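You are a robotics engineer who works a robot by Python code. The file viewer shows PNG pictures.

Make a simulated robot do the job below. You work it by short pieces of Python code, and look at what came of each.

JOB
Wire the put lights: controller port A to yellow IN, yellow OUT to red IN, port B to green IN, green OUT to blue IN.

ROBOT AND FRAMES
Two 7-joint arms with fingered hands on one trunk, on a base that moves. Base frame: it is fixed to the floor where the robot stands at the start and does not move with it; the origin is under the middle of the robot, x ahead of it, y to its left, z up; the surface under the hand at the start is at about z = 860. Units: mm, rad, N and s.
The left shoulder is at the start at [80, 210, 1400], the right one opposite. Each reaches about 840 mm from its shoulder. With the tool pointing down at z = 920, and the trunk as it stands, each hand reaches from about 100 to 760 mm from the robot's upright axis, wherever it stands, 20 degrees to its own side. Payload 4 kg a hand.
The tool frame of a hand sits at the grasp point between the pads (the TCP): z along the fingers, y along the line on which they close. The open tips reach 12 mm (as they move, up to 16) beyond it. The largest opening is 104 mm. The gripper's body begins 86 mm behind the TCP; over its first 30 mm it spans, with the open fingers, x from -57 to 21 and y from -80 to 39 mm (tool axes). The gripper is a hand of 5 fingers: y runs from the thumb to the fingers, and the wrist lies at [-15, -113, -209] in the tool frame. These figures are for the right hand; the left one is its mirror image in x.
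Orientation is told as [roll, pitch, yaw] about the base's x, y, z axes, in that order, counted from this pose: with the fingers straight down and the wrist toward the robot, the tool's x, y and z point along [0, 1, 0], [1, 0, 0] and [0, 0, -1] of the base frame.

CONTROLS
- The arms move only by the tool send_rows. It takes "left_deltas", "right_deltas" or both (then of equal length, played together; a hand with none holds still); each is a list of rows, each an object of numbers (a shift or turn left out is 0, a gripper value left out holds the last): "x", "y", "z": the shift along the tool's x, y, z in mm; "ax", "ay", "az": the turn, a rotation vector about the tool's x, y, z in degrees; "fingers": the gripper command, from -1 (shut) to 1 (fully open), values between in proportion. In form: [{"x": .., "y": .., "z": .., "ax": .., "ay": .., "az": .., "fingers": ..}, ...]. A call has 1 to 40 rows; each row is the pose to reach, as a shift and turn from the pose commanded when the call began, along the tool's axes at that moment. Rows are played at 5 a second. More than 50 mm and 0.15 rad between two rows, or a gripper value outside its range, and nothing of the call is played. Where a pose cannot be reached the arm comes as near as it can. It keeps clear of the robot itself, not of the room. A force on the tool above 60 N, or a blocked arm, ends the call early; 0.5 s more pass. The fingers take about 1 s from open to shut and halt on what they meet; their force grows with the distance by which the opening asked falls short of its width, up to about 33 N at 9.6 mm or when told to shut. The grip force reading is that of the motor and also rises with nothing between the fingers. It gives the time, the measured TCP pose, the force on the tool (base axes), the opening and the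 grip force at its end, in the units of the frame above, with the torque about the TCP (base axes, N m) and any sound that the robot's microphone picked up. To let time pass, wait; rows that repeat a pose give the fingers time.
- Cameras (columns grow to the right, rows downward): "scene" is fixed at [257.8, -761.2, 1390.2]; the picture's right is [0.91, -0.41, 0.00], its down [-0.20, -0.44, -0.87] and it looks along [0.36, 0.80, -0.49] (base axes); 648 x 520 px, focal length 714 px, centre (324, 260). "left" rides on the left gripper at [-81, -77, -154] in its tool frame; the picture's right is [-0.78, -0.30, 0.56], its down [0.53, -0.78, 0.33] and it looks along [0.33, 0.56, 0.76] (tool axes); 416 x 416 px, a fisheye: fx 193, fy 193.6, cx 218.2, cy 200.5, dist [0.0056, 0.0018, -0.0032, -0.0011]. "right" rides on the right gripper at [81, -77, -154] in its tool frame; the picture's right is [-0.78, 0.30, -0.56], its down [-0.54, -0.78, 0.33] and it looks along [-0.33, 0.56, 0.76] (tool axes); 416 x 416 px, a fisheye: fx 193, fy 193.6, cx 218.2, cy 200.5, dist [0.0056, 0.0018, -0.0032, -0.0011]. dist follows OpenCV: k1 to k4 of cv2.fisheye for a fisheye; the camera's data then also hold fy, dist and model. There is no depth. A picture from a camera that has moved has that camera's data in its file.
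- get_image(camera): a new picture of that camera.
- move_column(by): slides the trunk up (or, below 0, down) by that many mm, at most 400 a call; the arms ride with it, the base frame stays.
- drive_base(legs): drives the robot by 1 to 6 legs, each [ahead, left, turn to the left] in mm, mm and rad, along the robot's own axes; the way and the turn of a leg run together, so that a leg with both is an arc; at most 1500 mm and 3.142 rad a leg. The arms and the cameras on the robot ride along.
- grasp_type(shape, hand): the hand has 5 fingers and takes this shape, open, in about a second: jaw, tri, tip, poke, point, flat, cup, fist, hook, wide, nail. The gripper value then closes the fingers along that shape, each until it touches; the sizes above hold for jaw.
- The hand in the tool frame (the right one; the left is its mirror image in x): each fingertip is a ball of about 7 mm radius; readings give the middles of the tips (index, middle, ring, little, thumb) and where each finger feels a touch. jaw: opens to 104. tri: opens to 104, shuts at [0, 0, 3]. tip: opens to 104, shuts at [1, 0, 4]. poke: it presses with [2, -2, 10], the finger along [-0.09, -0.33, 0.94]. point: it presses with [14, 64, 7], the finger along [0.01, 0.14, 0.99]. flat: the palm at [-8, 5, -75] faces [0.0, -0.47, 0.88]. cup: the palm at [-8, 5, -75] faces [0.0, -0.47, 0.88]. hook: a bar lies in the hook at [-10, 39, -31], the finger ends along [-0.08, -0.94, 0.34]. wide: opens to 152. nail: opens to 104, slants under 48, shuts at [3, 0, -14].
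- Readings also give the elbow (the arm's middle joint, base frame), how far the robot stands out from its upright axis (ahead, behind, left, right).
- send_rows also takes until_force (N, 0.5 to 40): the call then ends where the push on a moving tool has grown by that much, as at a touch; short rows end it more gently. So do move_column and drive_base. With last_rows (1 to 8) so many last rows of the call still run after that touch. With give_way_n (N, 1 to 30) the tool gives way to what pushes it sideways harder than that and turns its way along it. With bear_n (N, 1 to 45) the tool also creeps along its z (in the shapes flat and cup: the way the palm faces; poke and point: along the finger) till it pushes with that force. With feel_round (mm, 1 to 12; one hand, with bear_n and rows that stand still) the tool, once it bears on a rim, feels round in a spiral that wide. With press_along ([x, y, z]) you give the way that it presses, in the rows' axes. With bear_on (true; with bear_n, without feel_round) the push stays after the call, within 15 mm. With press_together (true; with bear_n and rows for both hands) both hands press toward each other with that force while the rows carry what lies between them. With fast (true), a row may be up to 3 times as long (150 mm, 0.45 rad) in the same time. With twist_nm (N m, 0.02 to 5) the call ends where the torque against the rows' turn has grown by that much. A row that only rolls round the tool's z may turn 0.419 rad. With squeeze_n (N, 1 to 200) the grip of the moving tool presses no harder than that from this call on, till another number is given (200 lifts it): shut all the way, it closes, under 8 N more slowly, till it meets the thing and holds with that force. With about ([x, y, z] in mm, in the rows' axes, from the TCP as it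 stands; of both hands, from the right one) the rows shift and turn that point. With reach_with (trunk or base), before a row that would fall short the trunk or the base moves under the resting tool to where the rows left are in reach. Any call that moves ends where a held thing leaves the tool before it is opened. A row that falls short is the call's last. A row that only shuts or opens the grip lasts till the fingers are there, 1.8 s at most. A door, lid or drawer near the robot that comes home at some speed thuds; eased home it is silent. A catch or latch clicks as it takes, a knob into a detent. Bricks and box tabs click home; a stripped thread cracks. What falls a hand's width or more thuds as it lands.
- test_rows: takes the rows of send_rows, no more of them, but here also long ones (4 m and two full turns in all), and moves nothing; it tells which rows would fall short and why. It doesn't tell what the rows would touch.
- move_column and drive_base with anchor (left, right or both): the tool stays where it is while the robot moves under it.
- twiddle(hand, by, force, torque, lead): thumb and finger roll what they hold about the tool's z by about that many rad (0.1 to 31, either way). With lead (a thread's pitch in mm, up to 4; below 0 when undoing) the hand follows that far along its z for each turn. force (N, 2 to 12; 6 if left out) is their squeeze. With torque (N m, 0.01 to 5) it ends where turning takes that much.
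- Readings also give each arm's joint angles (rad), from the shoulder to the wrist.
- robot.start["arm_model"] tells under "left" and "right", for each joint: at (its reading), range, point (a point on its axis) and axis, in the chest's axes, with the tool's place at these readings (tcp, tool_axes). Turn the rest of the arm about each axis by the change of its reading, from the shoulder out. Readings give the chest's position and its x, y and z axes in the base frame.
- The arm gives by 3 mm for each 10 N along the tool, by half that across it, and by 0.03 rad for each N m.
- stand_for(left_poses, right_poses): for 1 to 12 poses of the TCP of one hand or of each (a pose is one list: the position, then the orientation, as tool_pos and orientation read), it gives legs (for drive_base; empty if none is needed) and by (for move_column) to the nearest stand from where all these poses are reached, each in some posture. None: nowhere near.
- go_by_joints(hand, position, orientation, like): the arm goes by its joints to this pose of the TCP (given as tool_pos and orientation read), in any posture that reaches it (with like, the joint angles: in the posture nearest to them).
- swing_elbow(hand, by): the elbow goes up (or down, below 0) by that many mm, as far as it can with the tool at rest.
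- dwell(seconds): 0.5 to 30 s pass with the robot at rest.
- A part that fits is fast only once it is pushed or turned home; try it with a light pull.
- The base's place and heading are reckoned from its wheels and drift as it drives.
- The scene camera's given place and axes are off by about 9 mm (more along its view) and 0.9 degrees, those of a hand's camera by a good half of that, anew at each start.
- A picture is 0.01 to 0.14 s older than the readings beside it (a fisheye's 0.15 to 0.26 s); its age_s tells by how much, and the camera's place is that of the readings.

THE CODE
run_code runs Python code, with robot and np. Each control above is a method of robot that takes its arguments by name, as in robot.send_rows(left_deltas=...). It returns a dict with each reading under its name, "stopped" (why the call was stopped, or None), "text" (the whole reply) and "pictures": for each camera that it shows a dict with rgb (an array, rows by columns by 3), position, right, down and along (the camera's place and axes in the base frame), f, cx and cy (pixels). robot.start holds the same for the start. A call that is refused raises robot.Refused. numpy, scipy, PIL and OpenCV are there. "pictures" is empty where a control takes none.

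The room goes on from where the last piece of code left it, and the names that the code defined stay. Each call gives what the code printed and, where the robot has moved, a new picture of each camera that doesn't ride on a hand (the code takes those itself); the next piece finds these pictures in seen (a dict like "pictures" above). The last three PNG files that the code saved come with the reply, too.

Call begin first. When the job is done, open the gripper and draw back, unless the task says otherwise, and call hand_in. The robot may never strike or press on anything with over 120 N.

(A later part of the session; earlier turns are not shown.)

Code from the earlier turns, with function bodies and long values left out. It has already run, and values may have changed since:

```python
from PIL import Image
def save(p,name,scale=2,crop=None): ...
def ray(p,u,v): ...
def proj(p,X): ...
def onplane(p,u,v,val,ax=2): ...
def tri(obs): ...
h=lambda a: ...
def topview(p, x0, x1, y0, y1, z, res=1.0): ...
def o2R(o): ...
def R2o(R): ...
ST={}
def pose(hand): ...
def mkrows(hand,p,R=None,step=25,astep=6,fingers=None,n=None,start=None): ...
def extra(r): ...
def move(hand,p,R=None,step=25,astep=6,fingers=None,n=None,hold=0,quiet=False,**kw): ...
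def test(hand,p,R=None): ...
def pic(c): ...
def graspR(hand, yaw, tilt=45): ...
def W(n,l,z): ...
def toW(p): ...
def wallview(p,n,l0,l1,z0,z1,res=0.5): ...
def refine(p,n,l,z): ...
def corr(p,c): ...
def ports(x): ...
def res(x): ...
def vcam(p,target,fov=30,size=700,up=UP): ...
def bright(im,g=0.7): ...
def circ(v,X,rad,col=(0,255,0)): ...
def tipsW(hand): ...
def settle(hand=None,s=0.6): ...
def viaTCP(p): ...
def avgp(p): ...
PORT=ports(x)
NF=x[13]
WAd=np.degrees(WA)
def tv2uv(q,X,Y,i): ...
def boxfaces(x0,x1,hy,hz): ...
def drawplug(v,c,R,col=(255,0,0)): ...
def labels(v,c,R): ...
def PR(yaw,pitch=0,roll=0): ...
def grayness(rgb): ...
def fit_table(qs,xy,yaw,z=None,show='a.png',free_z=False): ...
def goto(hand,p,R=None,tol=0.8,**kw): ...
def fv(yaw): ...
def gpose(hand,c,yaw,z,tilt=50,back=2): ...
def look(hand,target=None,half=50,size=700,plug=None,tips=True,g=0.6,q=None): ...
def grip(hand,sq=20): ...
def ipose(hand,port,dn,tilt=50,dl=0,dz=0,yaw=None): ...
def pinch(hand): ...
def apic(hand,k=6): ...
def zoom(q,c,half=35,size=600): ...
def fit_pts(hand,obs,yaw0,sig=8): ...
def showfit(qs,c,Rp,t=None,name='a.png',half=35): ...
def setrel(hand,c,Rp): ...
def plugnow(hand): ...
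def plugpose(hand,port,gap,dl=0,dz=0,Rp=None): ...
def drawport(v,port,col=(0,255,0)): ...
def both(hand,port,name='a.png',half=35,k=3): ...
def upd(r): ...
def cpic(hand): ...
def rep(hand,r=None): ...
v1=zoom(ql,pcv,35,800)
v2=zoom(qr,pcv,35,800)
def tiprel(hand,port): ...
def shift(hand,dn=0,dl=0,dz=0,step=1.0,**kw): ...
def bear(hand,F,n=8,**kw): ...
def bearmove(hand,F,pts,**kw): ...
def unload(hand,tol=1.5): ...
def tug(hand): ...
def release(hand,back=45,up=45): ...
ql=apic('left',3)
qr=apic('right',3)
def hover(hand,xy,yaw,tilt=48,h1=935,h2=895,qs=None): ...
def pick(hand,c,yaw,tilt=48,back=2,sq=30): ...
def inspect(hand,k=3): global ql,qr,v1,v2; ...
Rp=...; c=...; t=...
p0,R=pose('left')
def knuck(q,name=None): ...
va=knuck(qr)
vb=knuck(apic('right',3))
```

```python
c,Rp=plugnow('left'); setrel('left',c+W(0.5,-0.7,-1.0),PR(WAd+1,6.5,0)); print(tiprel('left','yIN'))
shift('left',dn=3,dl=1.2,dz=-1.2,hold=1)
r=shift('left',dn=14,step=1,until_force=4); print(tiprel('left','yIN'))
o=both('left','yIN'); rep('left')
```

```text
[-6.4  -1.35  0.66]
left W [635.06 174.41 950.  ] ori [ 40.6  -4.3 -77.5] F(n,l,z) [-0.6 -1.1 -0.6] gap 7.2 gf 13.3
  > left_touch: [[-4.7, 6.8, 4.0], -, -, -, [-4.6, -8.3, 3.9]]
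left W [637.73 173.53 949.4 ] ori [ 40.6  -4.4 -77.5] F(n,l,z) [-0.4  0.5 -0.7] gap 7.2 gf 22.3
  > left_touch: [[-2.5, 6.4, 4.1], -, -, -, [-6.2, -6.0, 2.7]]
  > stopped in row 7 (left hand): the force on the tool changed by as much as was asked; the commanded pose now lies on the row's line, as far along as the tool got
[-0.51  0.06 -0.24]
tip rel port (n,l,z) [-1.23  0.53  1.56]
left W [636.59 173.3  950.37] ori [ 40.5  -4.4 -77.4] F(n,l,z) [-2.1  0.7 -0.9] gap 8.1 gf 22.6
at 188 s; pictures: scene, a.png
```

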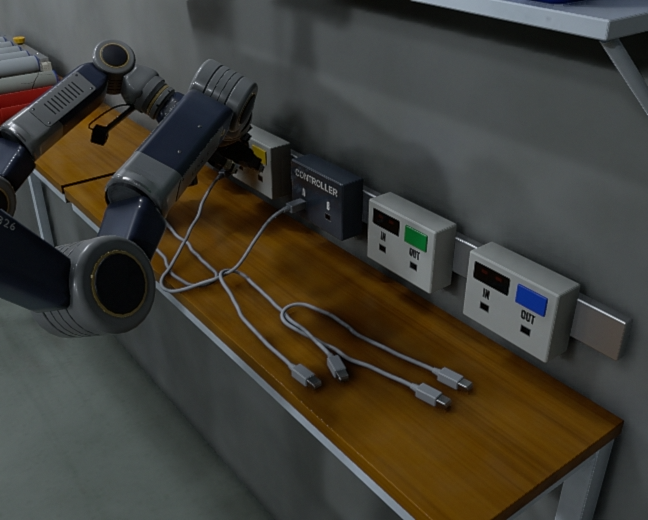

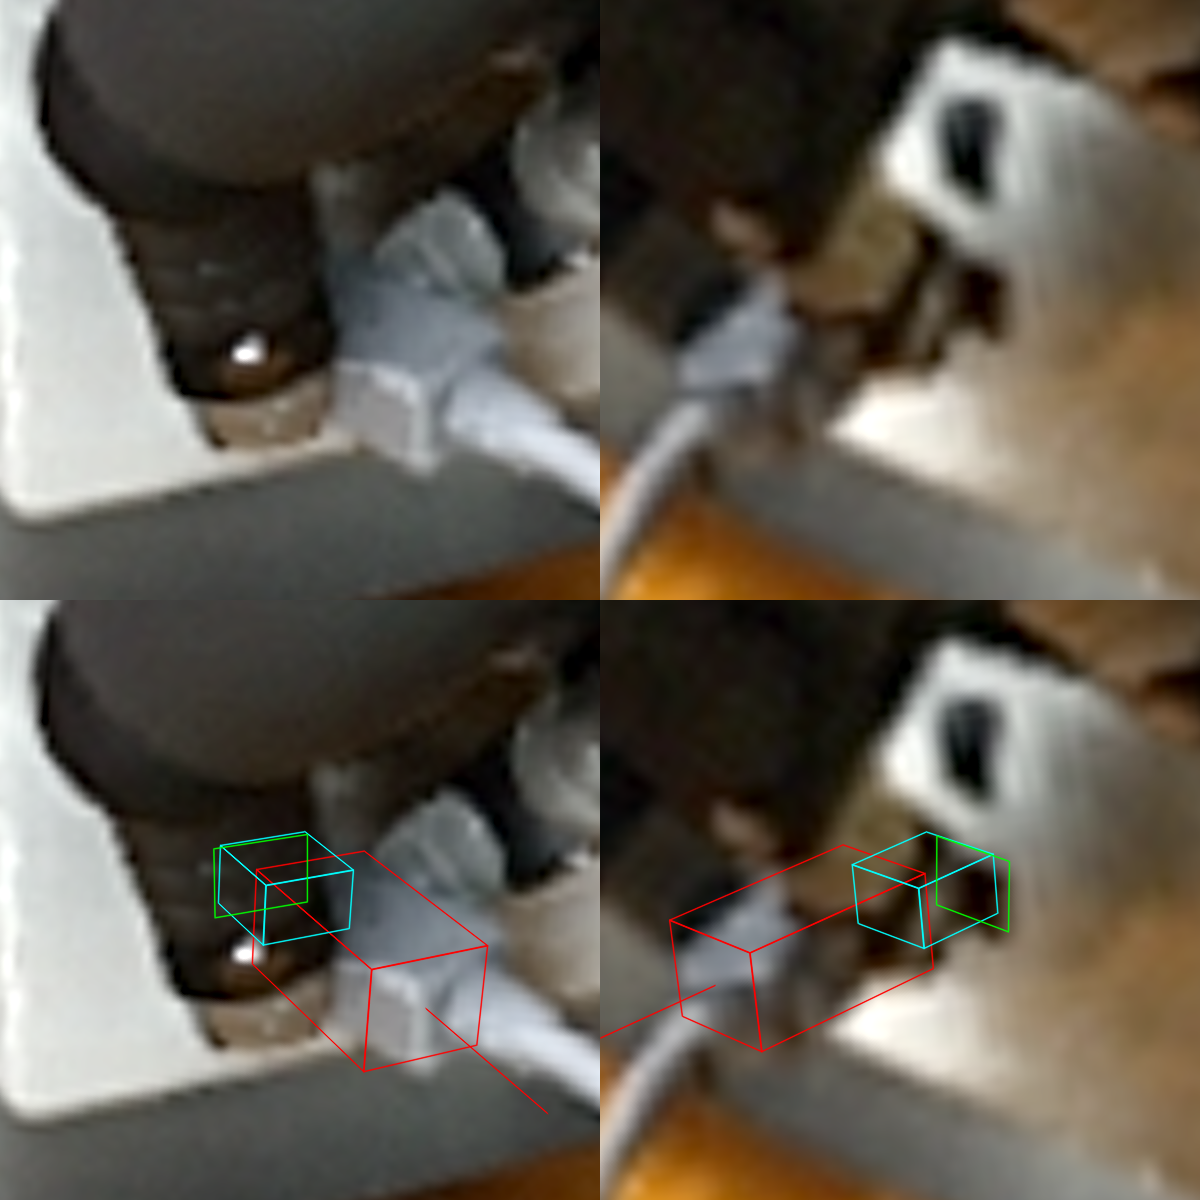

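```python
print(ST['left_fingertips'],ST['left_touch'])
shift('left',dn=-12,step=2,hold=2); settle(); inspect('left'); print(ST['left_touch'])
```

```text
[[-1.4, 10.5, 4.5], [8.9, -2.3, -60.0], [25.3, -3.8, -66.7], [36.5, -4.8, -70.7], [-6.3, -11.7, 2.9]] [[-1.9, 7.3, 4.4], None, None, None, [-4.3, -8.1, 3.0]]
left W [625.89 173.63 951.1 ] ori [ 40.6  -4.5 -77.3] F(n,l,z) [ 0.5 -0.2  0.5] gap 7.3 gf 13.4
  > left_touch: [[-2.9, 7.1, 3.7], -, -, -, [-0.9, -7.5, 2.9]]
left W [625.61 173.25 950.99] ori [ 40.6  -4.5 -77.3] F(n,l,z) [ 0.5  0.4 -0.7] gap 7.3 gf 13.5
[[-3.5, 10.4, 4.2], [9.1, -2.1, -59.0], [26.5, -3.2, -66.4], [37.5, -5.7, -71.2], [-0.4, -12.6, 3.8]]
[[-3.7, 6.7, 4.1], None, None, None, [-1.8, -7.4, 4.4]]
at 191 s; pictures: scene, a.png
```

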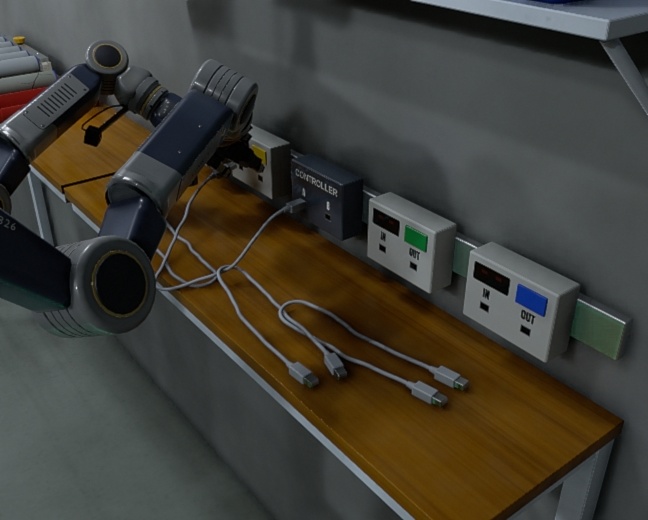

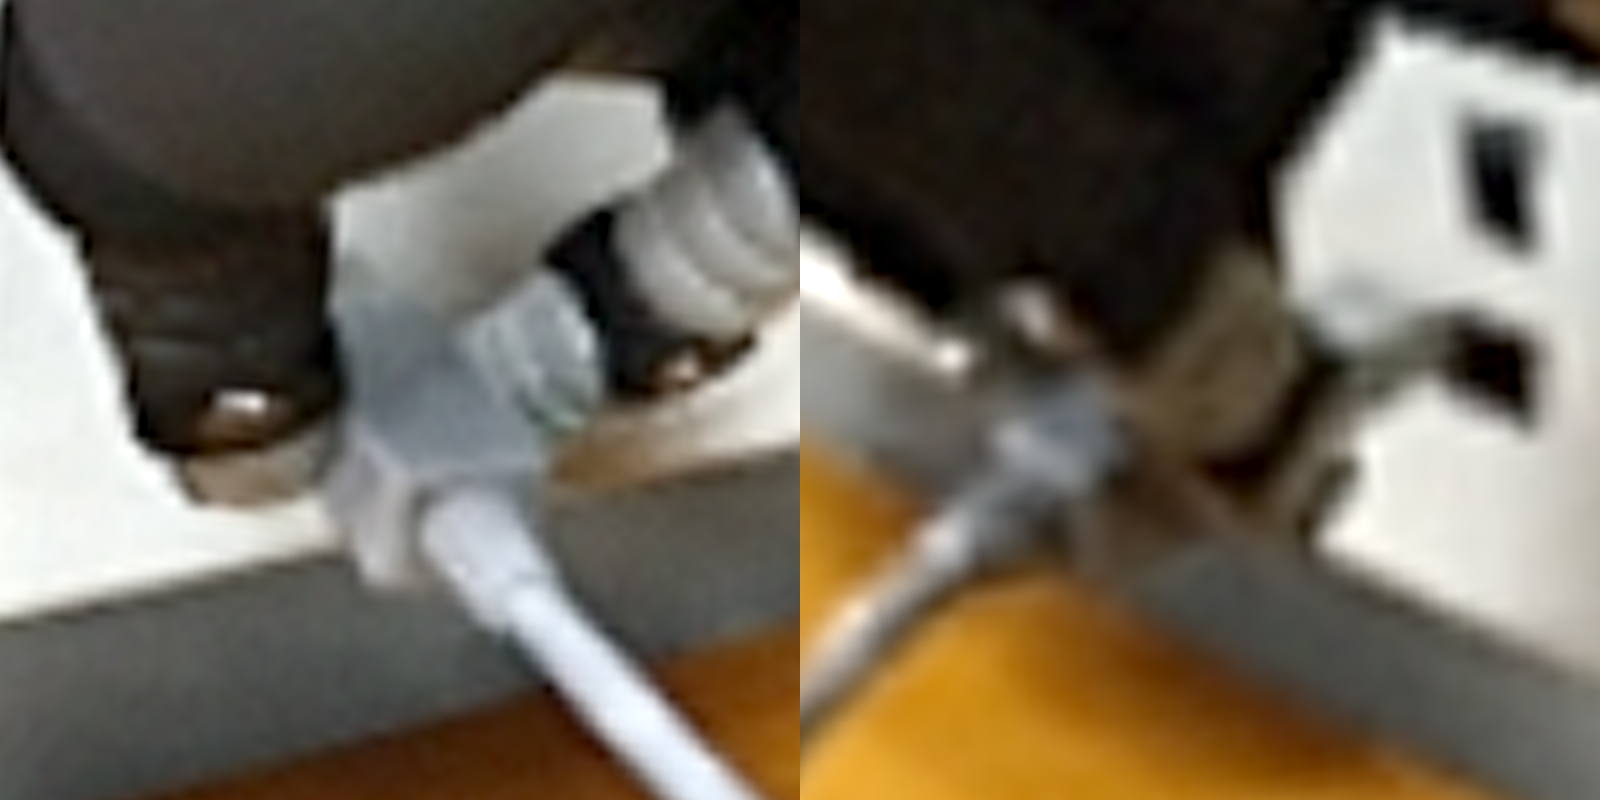

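```python
c,Rp,t=fit_pts('left',[(v1,'rtl',(408,470)),(v1,'rtr',(545,465)),(v1,'rbl',(385,592)),(v1,'boot',(525,600)),(v2,'ttl',(560,272)),(v2,'ttr',(642,305)),(v2,'tbr',(648,375)),(v2,'rbr',(305,585)),(v2,'boot',(165,535))],WAd)
showfit([ql,qr],c,Rp,t); setrel('left',c,Rp); print(tiprel('left','yIN'))
def portcheck(q,keys):
    for k in keys:
        w=toW(PORT[k]); l,z=refine(q,w[0],w[1],w[2]); print(k,'seen - model: dl %.1f dz %.1f'%(l-w[1],z-w[2]))
portcheck(qr,['yOUT','B']); portcheck(ql,['rOUT','rIN'])
Image.fromarray(np.clip(np.vstack([wallview(q,NF,60,400,900,1020,0.4) for q in (ql,qr)]),0,255).astype(np.uint8)).save('b.png')
```

```text
c [625.18 174.43 943.39] ypr [ 8.32 12.65  5.49] pinch in plug [ 2.24 -0.04  2.81] shifts [-0.08 -0.   -0.32 -0.08  0.21  0.5 ] cost 4.281026442038406
res [-1.  2. 12. -6. -4.  2. -2. -4.  3. -5. -3.  4. -2.  2.  9. -4. -4.  4.]
[-12.06  -0.55   5.42]
yOUT seen - model: dl 0.7 dz -1.7
B seen - model: dl 0.6 dz -0.9
rOUT seen - model: dl 0.2 dz -0.2
rIN seen - model: dl 0.2 dz -0.3
at 191 s; pictures: a.png, b.png
```

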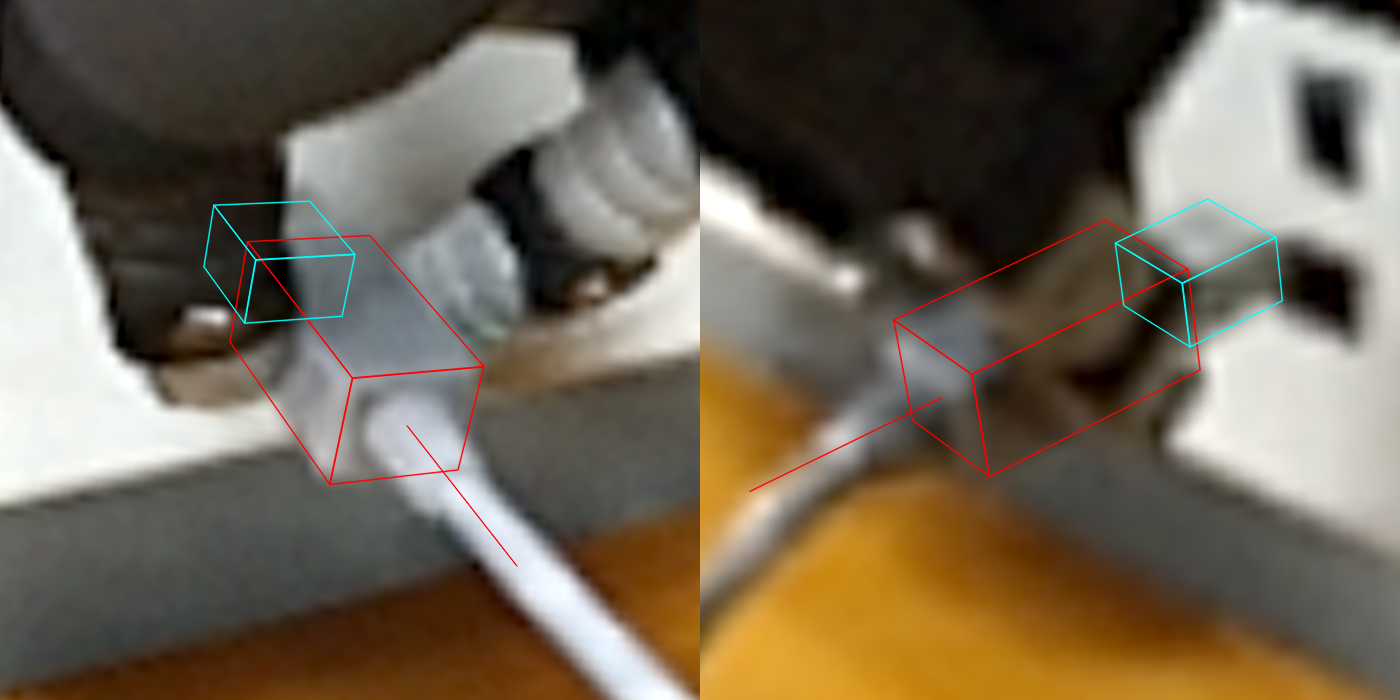

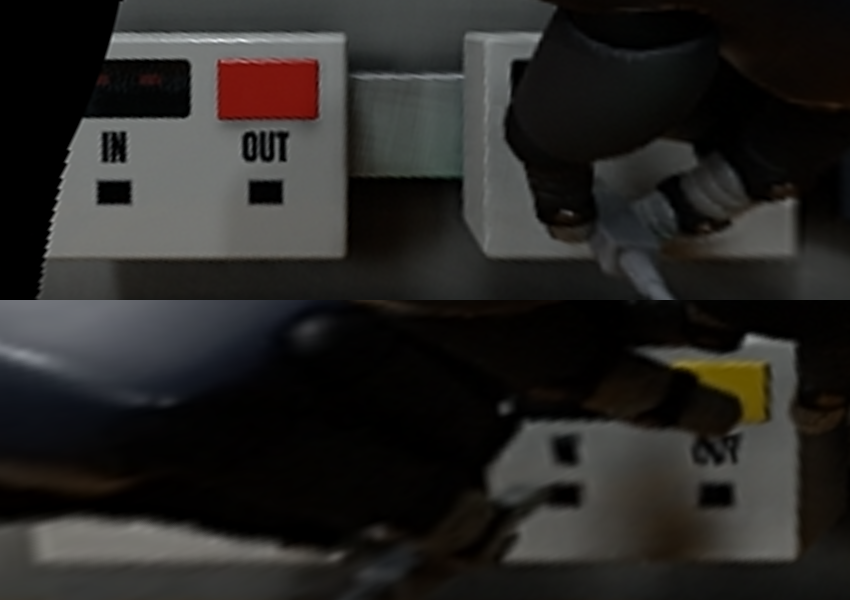

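```python
goto('left',*plugpose('left','yIN',4,dz=-0.6,Rp=PR(WAd-1,11,1)),step=3,astep=2)
o=both('left','yIN'); print(ST['left_fingertips'])
```

```text
left W [634.51 173.3  945.6 ] ori [ 38.8  -8.8 -75.3] F(n,l,z) [-0.1  0.3 -0.9] gap 8.3 gf 13.8
tip rel port (n,l,z) [-3.07 -0.16 -1.22]
[[-2.1, 11.4, 3.8], [9.1, -2.1, -59.0], [26.5, -3.2, -66.4], [37.5, -5.7, -71.2], [-1.5, -11.8, 3.9]]
at 196 s; pictures: scene, a.png
```

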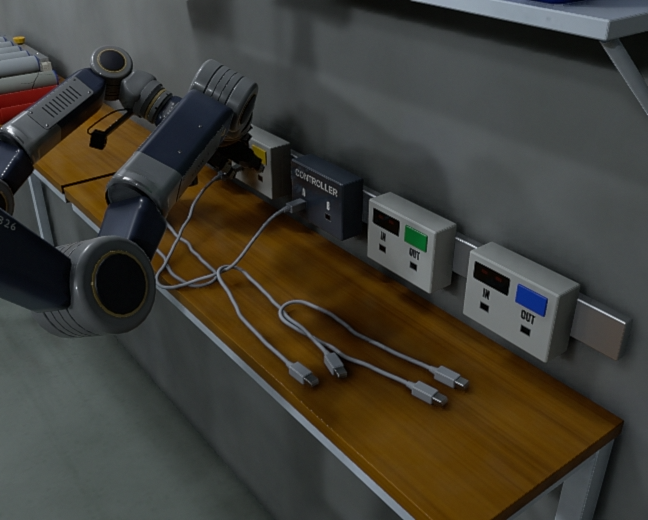

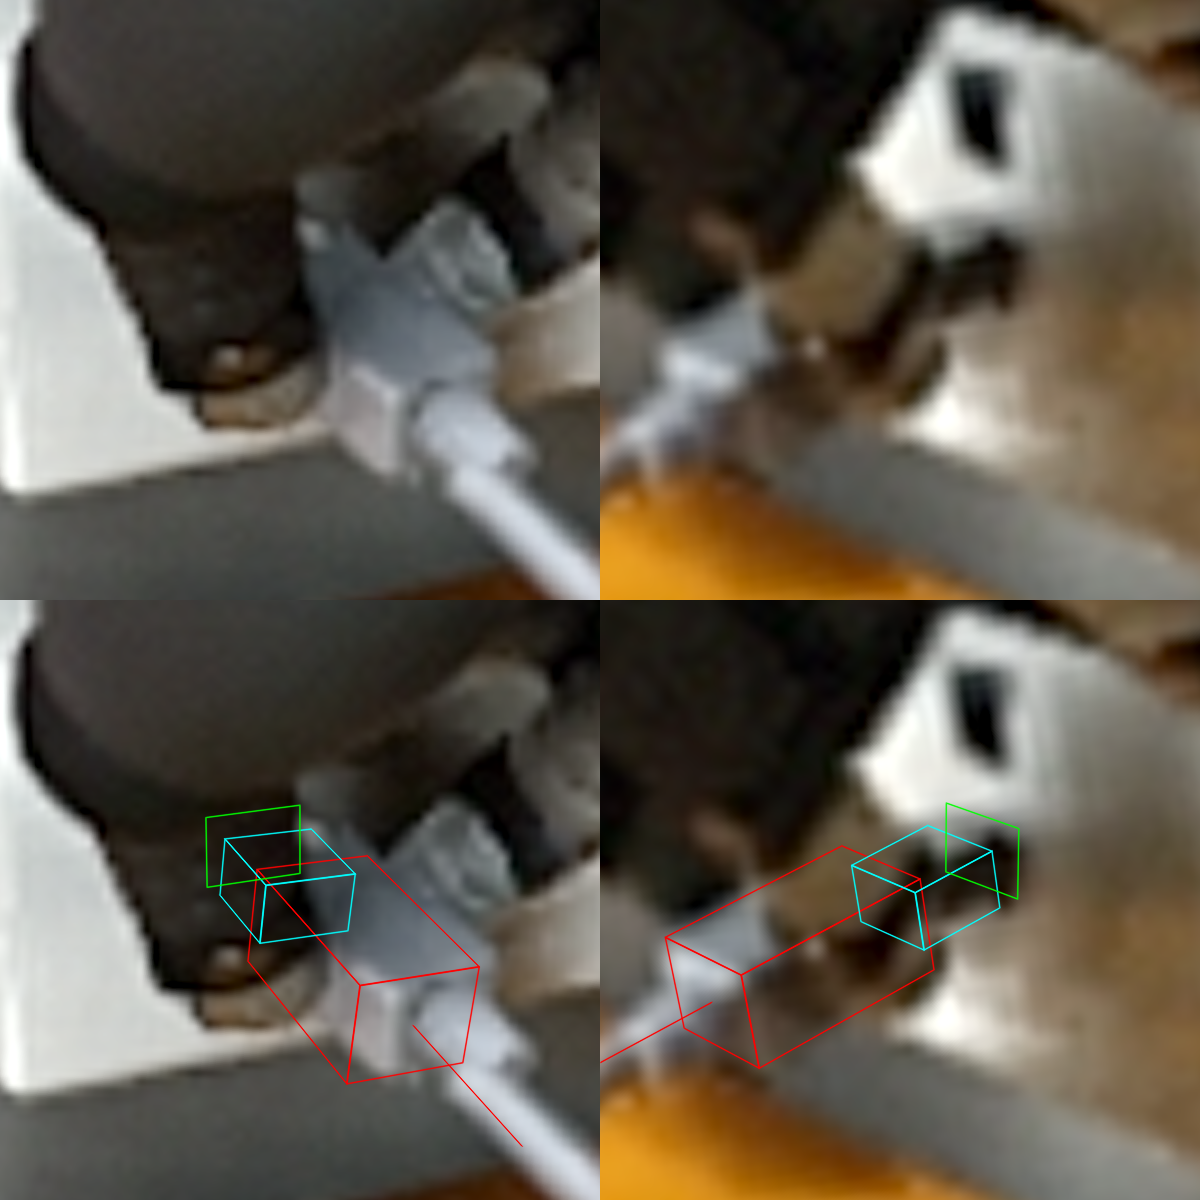

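```python
(ql,v1),(qr,v2)=o
c,Rp,t=fit_pts('left',[(v1,'rtl',(395,390)),(v1,'rtr',(499,350)),(v1,'rbl',(394,484)),(v1,'boot',(497,472)),(v1,'ftr',(378,252)),(v2,'rtl',(68,352)),(v2,'rtr',(142,385)),(v2,'boot',(40,435)),(v2,'ttr',(392,242))],WAd,sig=6)
showfit([ql,qr],c,Rp,t); setrel('left',c,Rp); print(tiprel('left','yIN'))
portcheck(qr,['yOUT','B']); portcheck(ql,['rOUT','rIN'])
```

```text
c [632.45 171.54 937.93] ypr [13.84 10.28 -7.11] pinch in plug [3.04 0.33 2.36] shifts [-0.06 -0.29 -0.14  0.06 -0.31  0.04] cost 8.216028261995799
res [ -7.   0.   5.   3.  -6.   2.   2.  -3.   2.  -4.  -3.  -5.   1. -17.   6.  11.  -5.   6.]
[-4.54 -1.09 -1.05]
yOUT seen - model: dl 1.4 dz -1.7
B seen - model: dl 0.6 dz -0.9
rOUT seen - model: dl 0.2 dz -0.6
rIN seen - model: dl 0.3 dz -0.4
at 196 s; pictures: a.png
```

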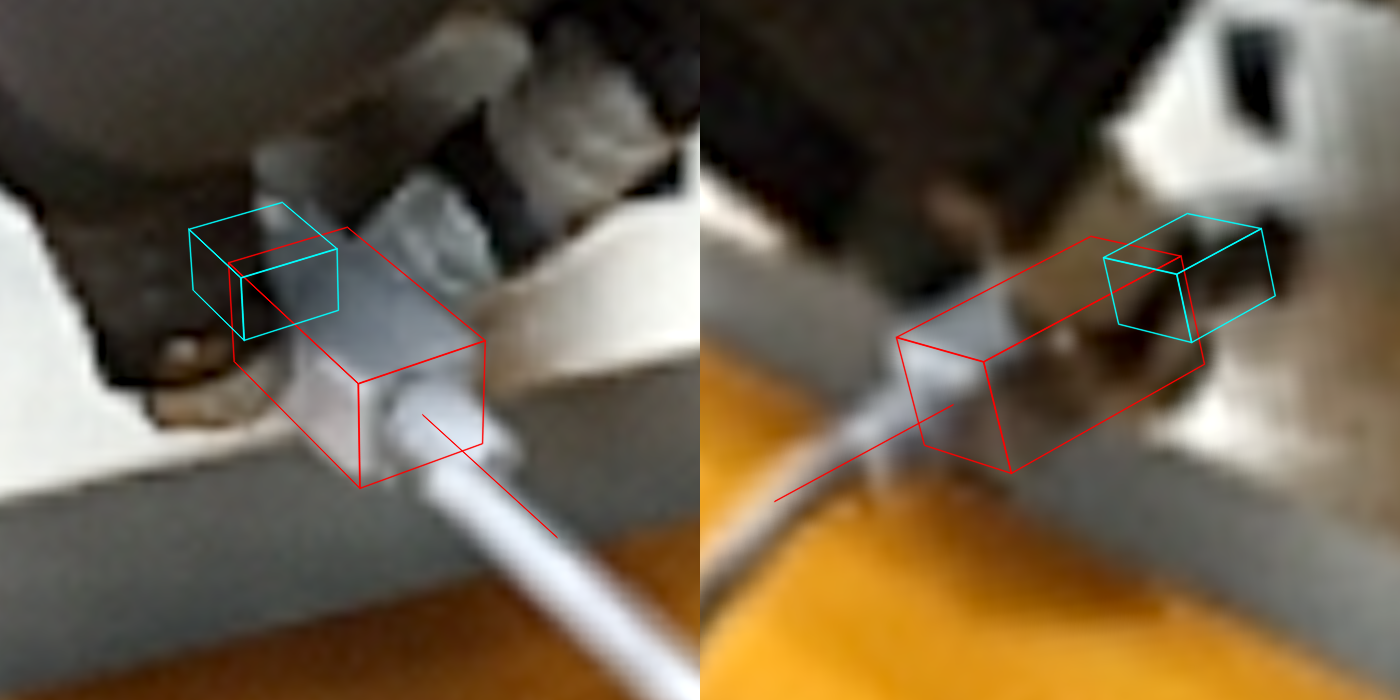

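```python
move('left',*plugpose('left','yIN',4,dl=0.3,dz=-0.6,Rp=PR(WAd+1,10.3,-3.5)),step=3,astep=1.5,hold=1)
r=shift('left',dn=9,step=0.7,until_force=2.5); print(tiprel('left','yIN'))
o=both('left','yIN'); print(ST['left_fingertips'])
```

```text
left W [634.36 174.97 945.1 ] ori [ 38.7  -5.3 -75.1] F(n,l,z) [-0.  -0.1 -1.3] gap 8.8 gf 13.1
  > left_touch: [[-1.3, 7.8, 3.6], -, -, -, [-0.7, -7.4, 3.2]]
left W [635.32 173.74 944.1 ] ori [ 38.7  -5.3 -75.1] F(n,l,z) [-2.9  0.5  0.1] gap 8.1 gf 18.0
  > left_touch: [[-1.8, 8.2, 4.2], -, -, -, [0.5, -6.3, 3.6]]
  > stopped in row 4 (left hand): the force on the tool changed by as much as was asked; the commanded pose now lies on the row's line, as far along as the tool got
[-3.21  0.26 -1.91]
tip rel port (n,l,z) [-3.01  0.72 -2.01]
[[-1.0, 10.9, 4.2], [9.1, -2.1, -59.0], [26.5, -3.2, -66.4], [37.5, -5.7, -71.2], [0.9, -11.2, 3.0]]
at 202 s; pictures: scene, a.png
```

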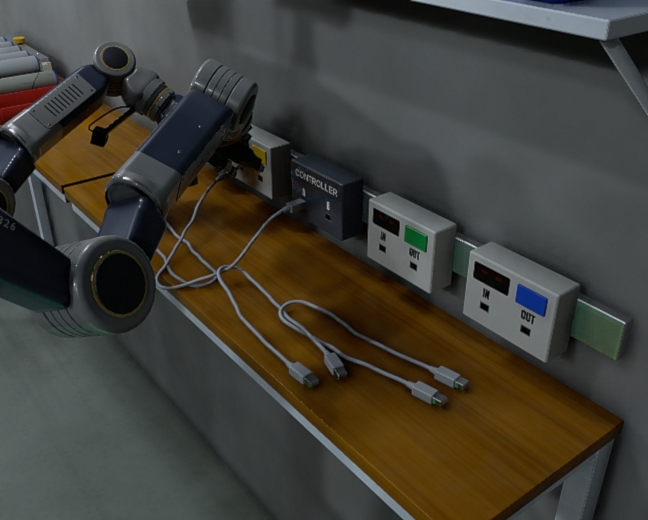

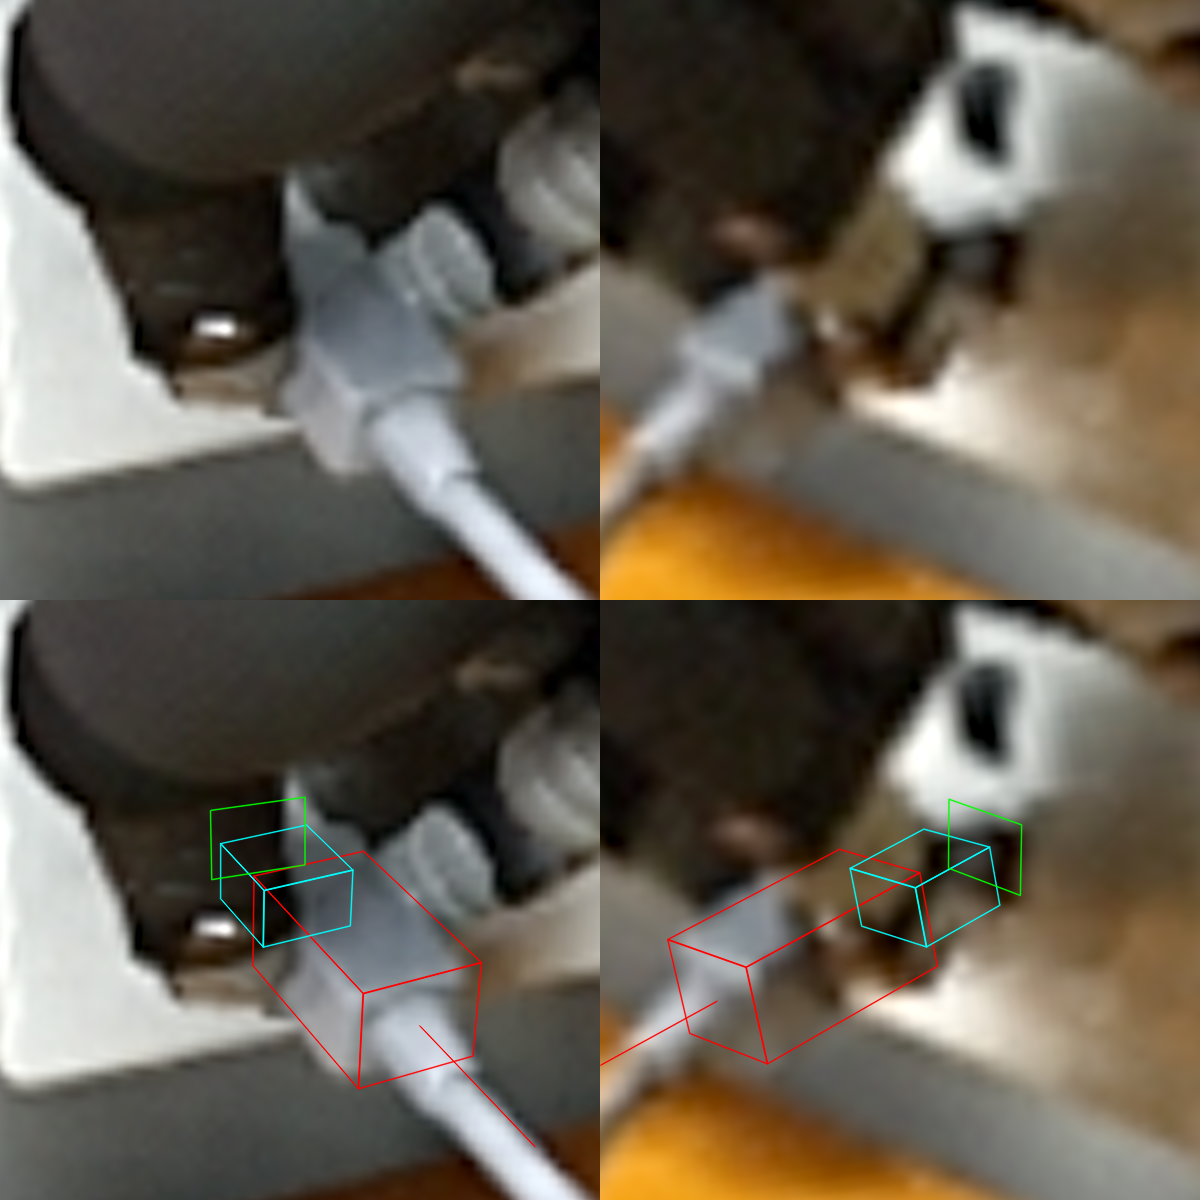

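```python
(ql,v1),(qr,v2)=o
c,Rp,t=fit_pts('left',[(v1,'rtl',(360,402)),(v1,'rtr',(464,378)),(v1,'rbl',(345,480)),(v1,'boot',(455,488)),(v1,'ftr',(360,235)),(v2,'rtl',(82,345)),(v2,'rtr',(150,372)),(v2,'boot',(48,455))],WAd,sig=6)
showfit([ql,qr],c,Rp,t); setrel('left',c,Rp); print(tiprel('left','yIN'))
s=pic('scene'); save(s,'b.png',10,(200,140,290,200))
```

```text
c [635.53 173.89 937.75] ypr [13.31 17.43 -2.81] pinch in plug [3.2  0.05 2.84] shifts [-0.   -0.09 -0.18 -0.32  0.03 -0.09] cost 6.130460430977741
res [ -5.  -2.   9.  -7.  -2.   6.  -1.   2.   1.  -0. -10.  -0.   0.   3.  11.  -3.]
[-2.2   1.02  1.79]
at 204 s; pictures: a.png, b.png
```

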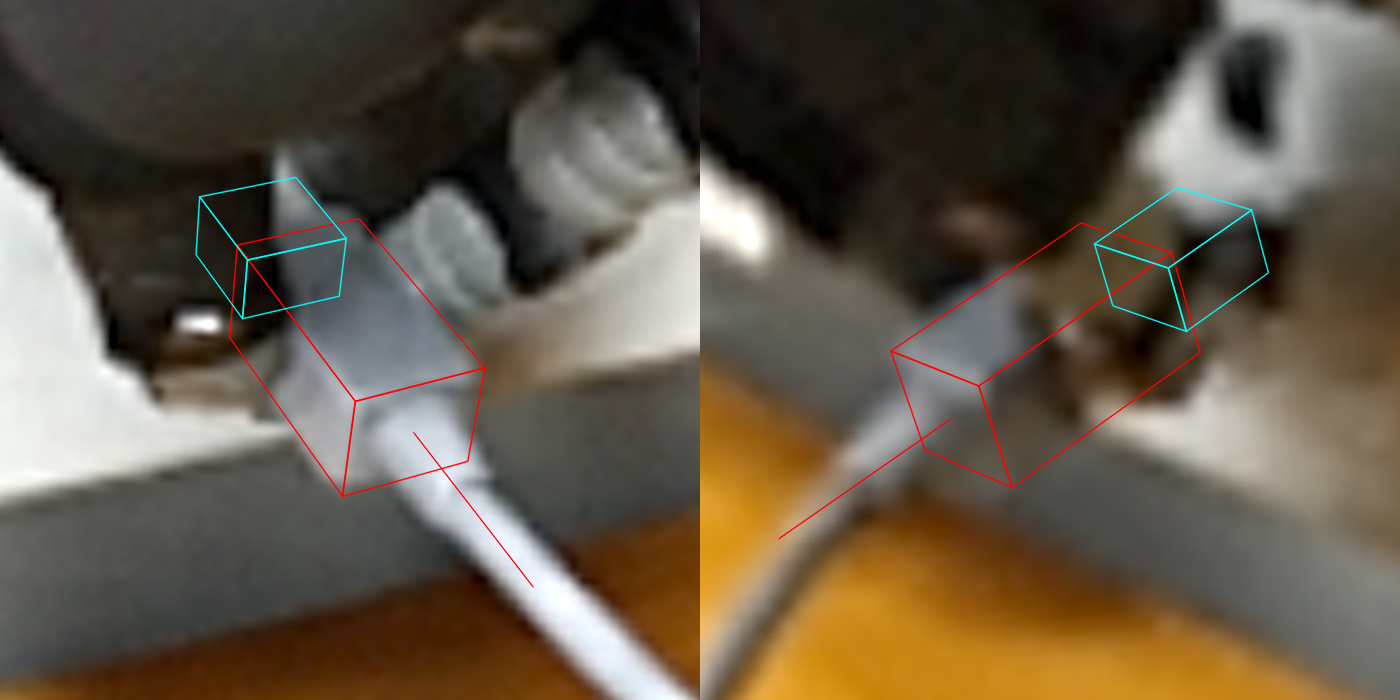

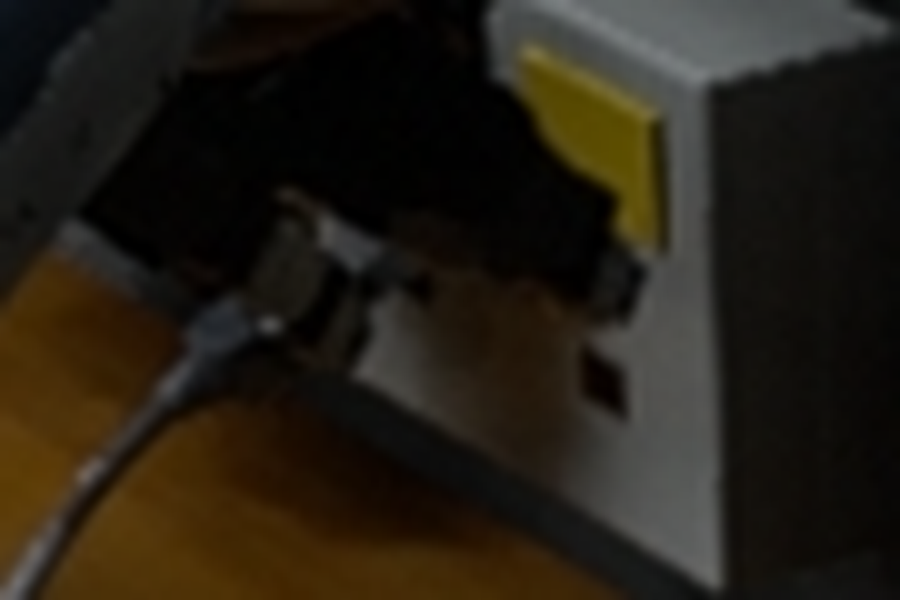

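```python
shift('left',dn=-2,hold=1,quiet=True)
shift('left',dz=-3.0,dl=-0.4,hold=1); 
r=shift('left',dn=9,step=0.6,until_force=2.5); print(tiprel('left','yIN'))
o=both('left','yIN'); print(ST['left_fingertips']); rep('left')
```

```text
left W [634.39 174.15 941.3 ] ori [ 38.7  -5.3 -75.1] F(n,l,z) [-0.2 -1.   0.3] gap 7.4 gf 13.8
  > left_touch: [[-0.8, 8.2, 3.6], -, -, -, [0.3, -6.5, 3.4]]
left W [637.3  173.41 941.9 ] ori [ 38.8  -5.3 -75.1] F(n,l,z) [-0.8 -0.3  0.3] gap 7.2 gf 22.2
  > left_touch: [[-1.5, 9.3, 4.8], -, -, -, [-1.2, -6.9, 2.4]]
  > stopped in row 9 (left hand): the force on the tool changed by as much as was asked; the commanded pose now lies on the row's line, as far along as the tool got
[-0.41  0.29 -0.55]
tip rel port (n,l,z) [-0.73  0.26 -0.65]
[[-1.6, 11.3, 4.0], [8.3, -1.5, -60.5], [25.0, -4.2, -66.3], [36.2, -4.7, -70.7], [-1.8, -12.7, 3.0]]
left W [636.4  173.23 941.04] ori [ 38.8  -5.3 -75. ] F(n,l,z) [ 0.1 -0.4 -0.4] gap 8.0 gf 13.8
at 212 s; pictures: scene, a.png
```

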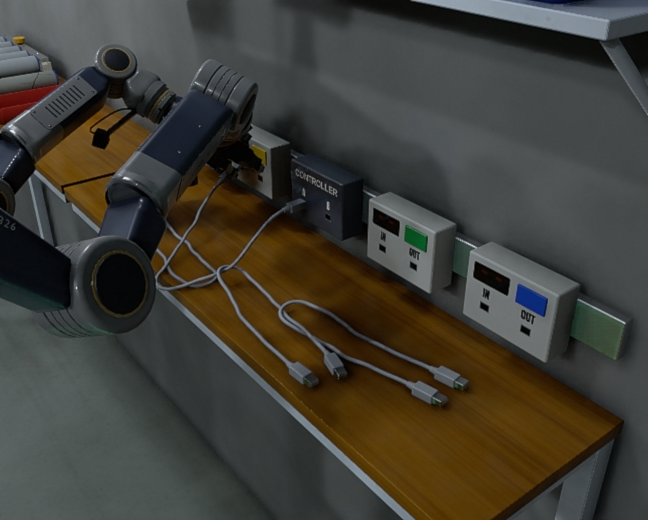

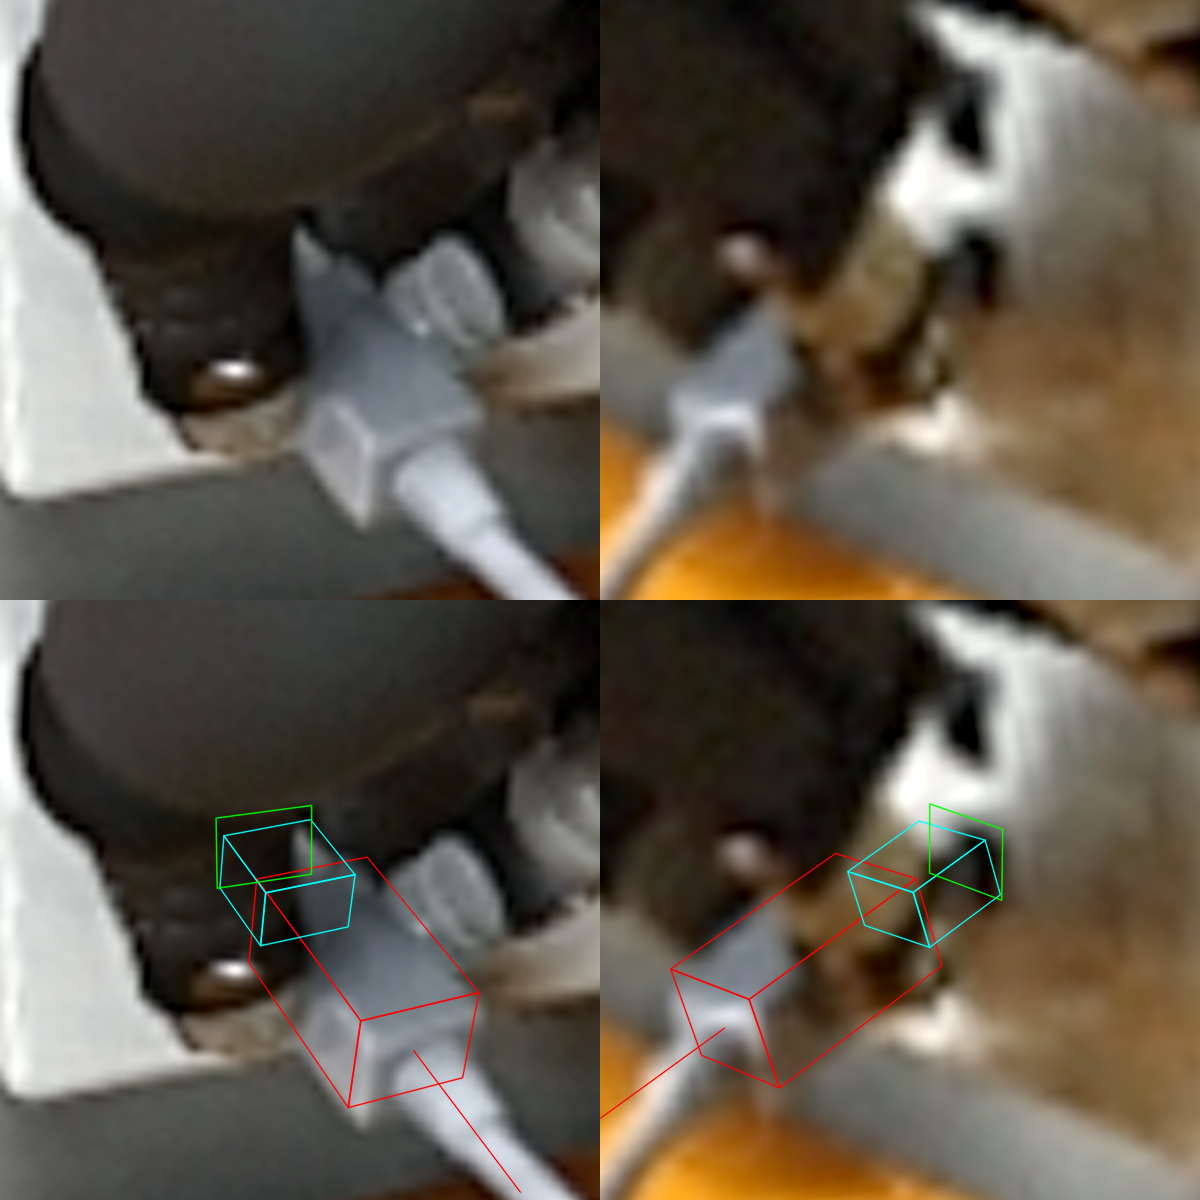

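```python
shift('left',dn=1.2,dz=1,hold=0,quiet=True)
shift('left',dn=0.3,dz=7.5,step=0.8,hold=1); settle(); inspect('left'); print(ST['left_touch'])
```

```text
left W [636.12 175.51 948.4 ] ori [ 38.4  -5.2 -75.1] F(n,l,z) [-6.  -0.1 -3.5] gap 6.6 gf 29.7
  > left_touch: [[-0.9, 7.9, 4.3], -, -, -, [-0.2, -7.4, 3.0]]
left W [635.81 174.6  949.2 ] ori [ 38.4  -5.2 -75.1] F(n,l,z) [-5.2  0.1 -1.7] gap 6.6 gf 29.8
[[-0.5, 12.3, 4.1], [9.0, -3.2, -58.9], [25.3, -5.1, -65.1], [36.2, -4.7, -70.7], [-0.4, -11.3, 2.8]]
[[-1.0, 8.1, 3.1], None, None, None, [-0.7, -7.7, 3.4]]
at 217 s; pictures: scene, a.png
```

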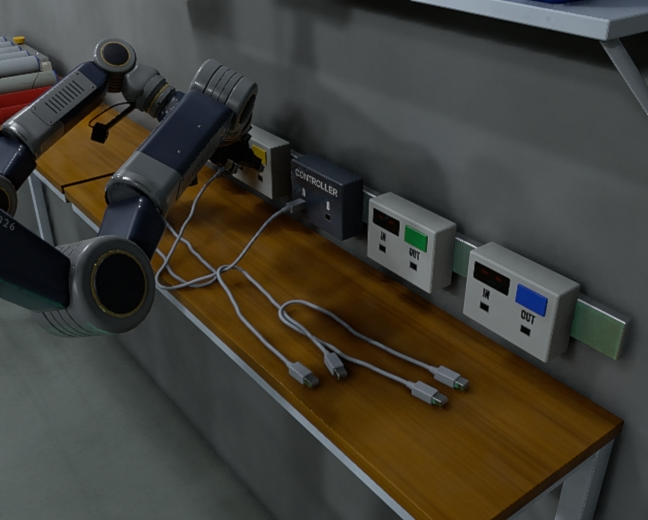

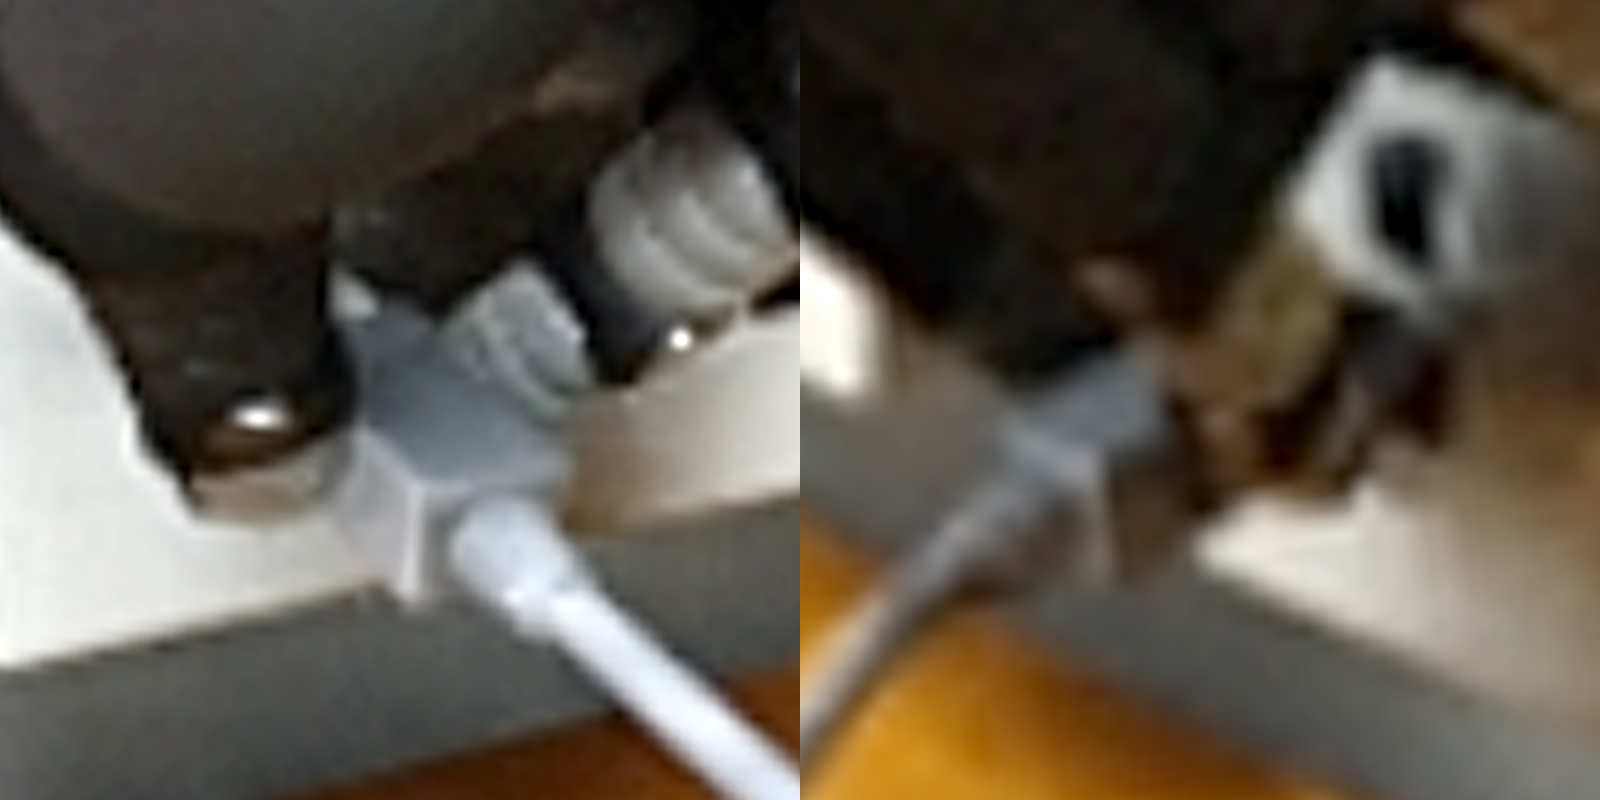

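```python
c,Rp,t=fit_pts('left',[(v1,'rtl',(418,482)),(v1,'rtr',(572,455)),(v1,'rbl',(412,608)),(v1,'boot',(562,605)),(v1,'ftr',(415,312)),(v2,'rtl',(203,440)),(v2,'rtr',(297,457)),(v2,'rbr',(312,587)),(v2,'boot',(135,555))],WAd)
showfit([ql,qr],c,Rp,t); setrel('left',c,Rp); print(tiprel('left','yIN'))
```

```text
c [634.24 173.95 942.69] ypr [13.26  9.84 -1.8 ] pinch in plug [ 3.95 -0.19  2.95] shifts [-0.11  0.13 -0.2  -0.2   0.11 -0.05] cost 8.383902513626065
res [  4.   6.  -2.  -4.   1.   2.  -7.  -9.   5.   0. -12. -16.  -4.   7.   4.   3.  26.  -1.]
[-2.71  1.08  3.52]
at 217 s; pictures: a.png
```

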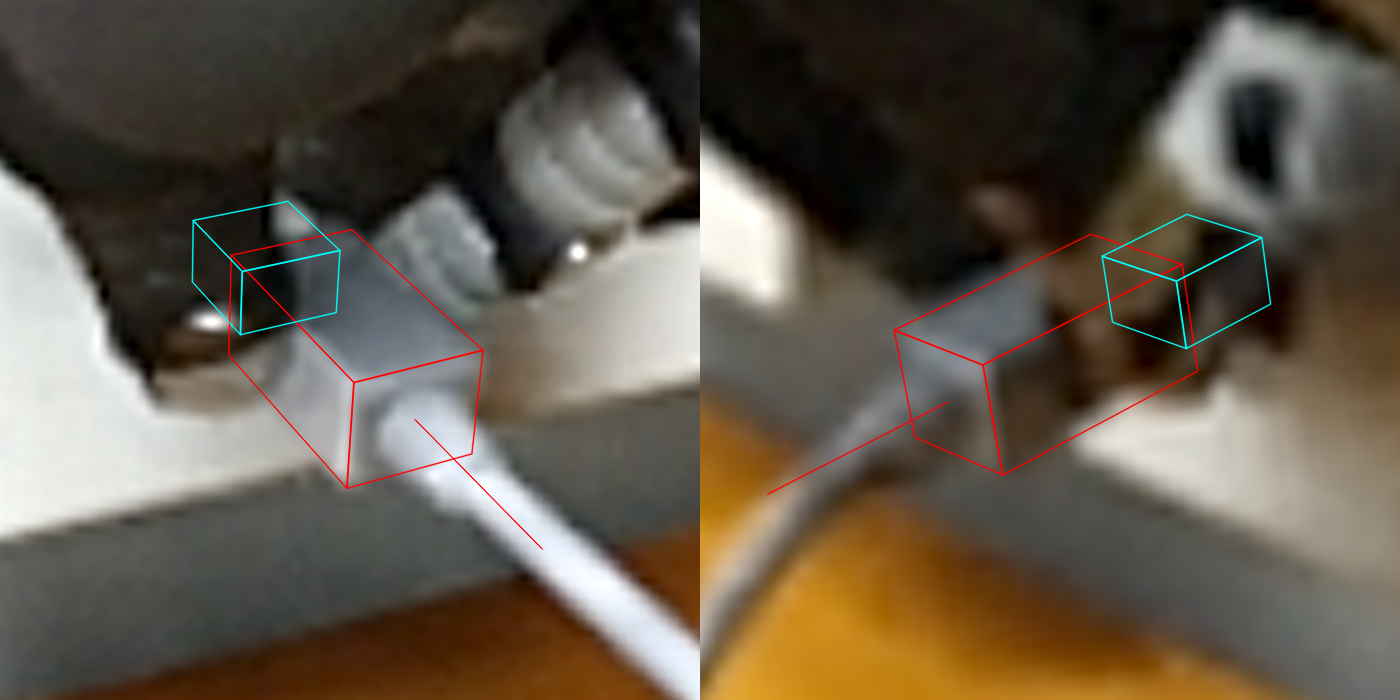

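```python
shift('left',dz=5,step=0.8,hold=1); settle(); inspect('left'); print(ST['left_touch'])
```

```text
left W [637.28 174.75 954.4 ] ori [ 38.7  -5.4 -75.1] F(n,l,z) [-3.  -0.9 -1.2] gap 6.6 gf 29.5
  > left_touch: [[-1.4, 7.7, 3.6], -, -, -, [-1.1, -7.2, 2.5]]
left W [637.5  173.84 954.77] ori [ 38.7  -5.3 -75.1] F(n,l,z) [-2.6 -0.3 -0.7] gap 6.6 gf 30.2
[[-0.5, 12.3, 4.1], [9.0, -3.2, -58.9], [25.3, -5.1, -65.1], [36.2, -4.7, -70.7], [-1.4, -10.8, 3.0]]
[[-1.5, 7.5, 4.3], None, None, None, [-1.1, -7.2, 3.8]]
at 222 s; pictures: scene, a.png
```

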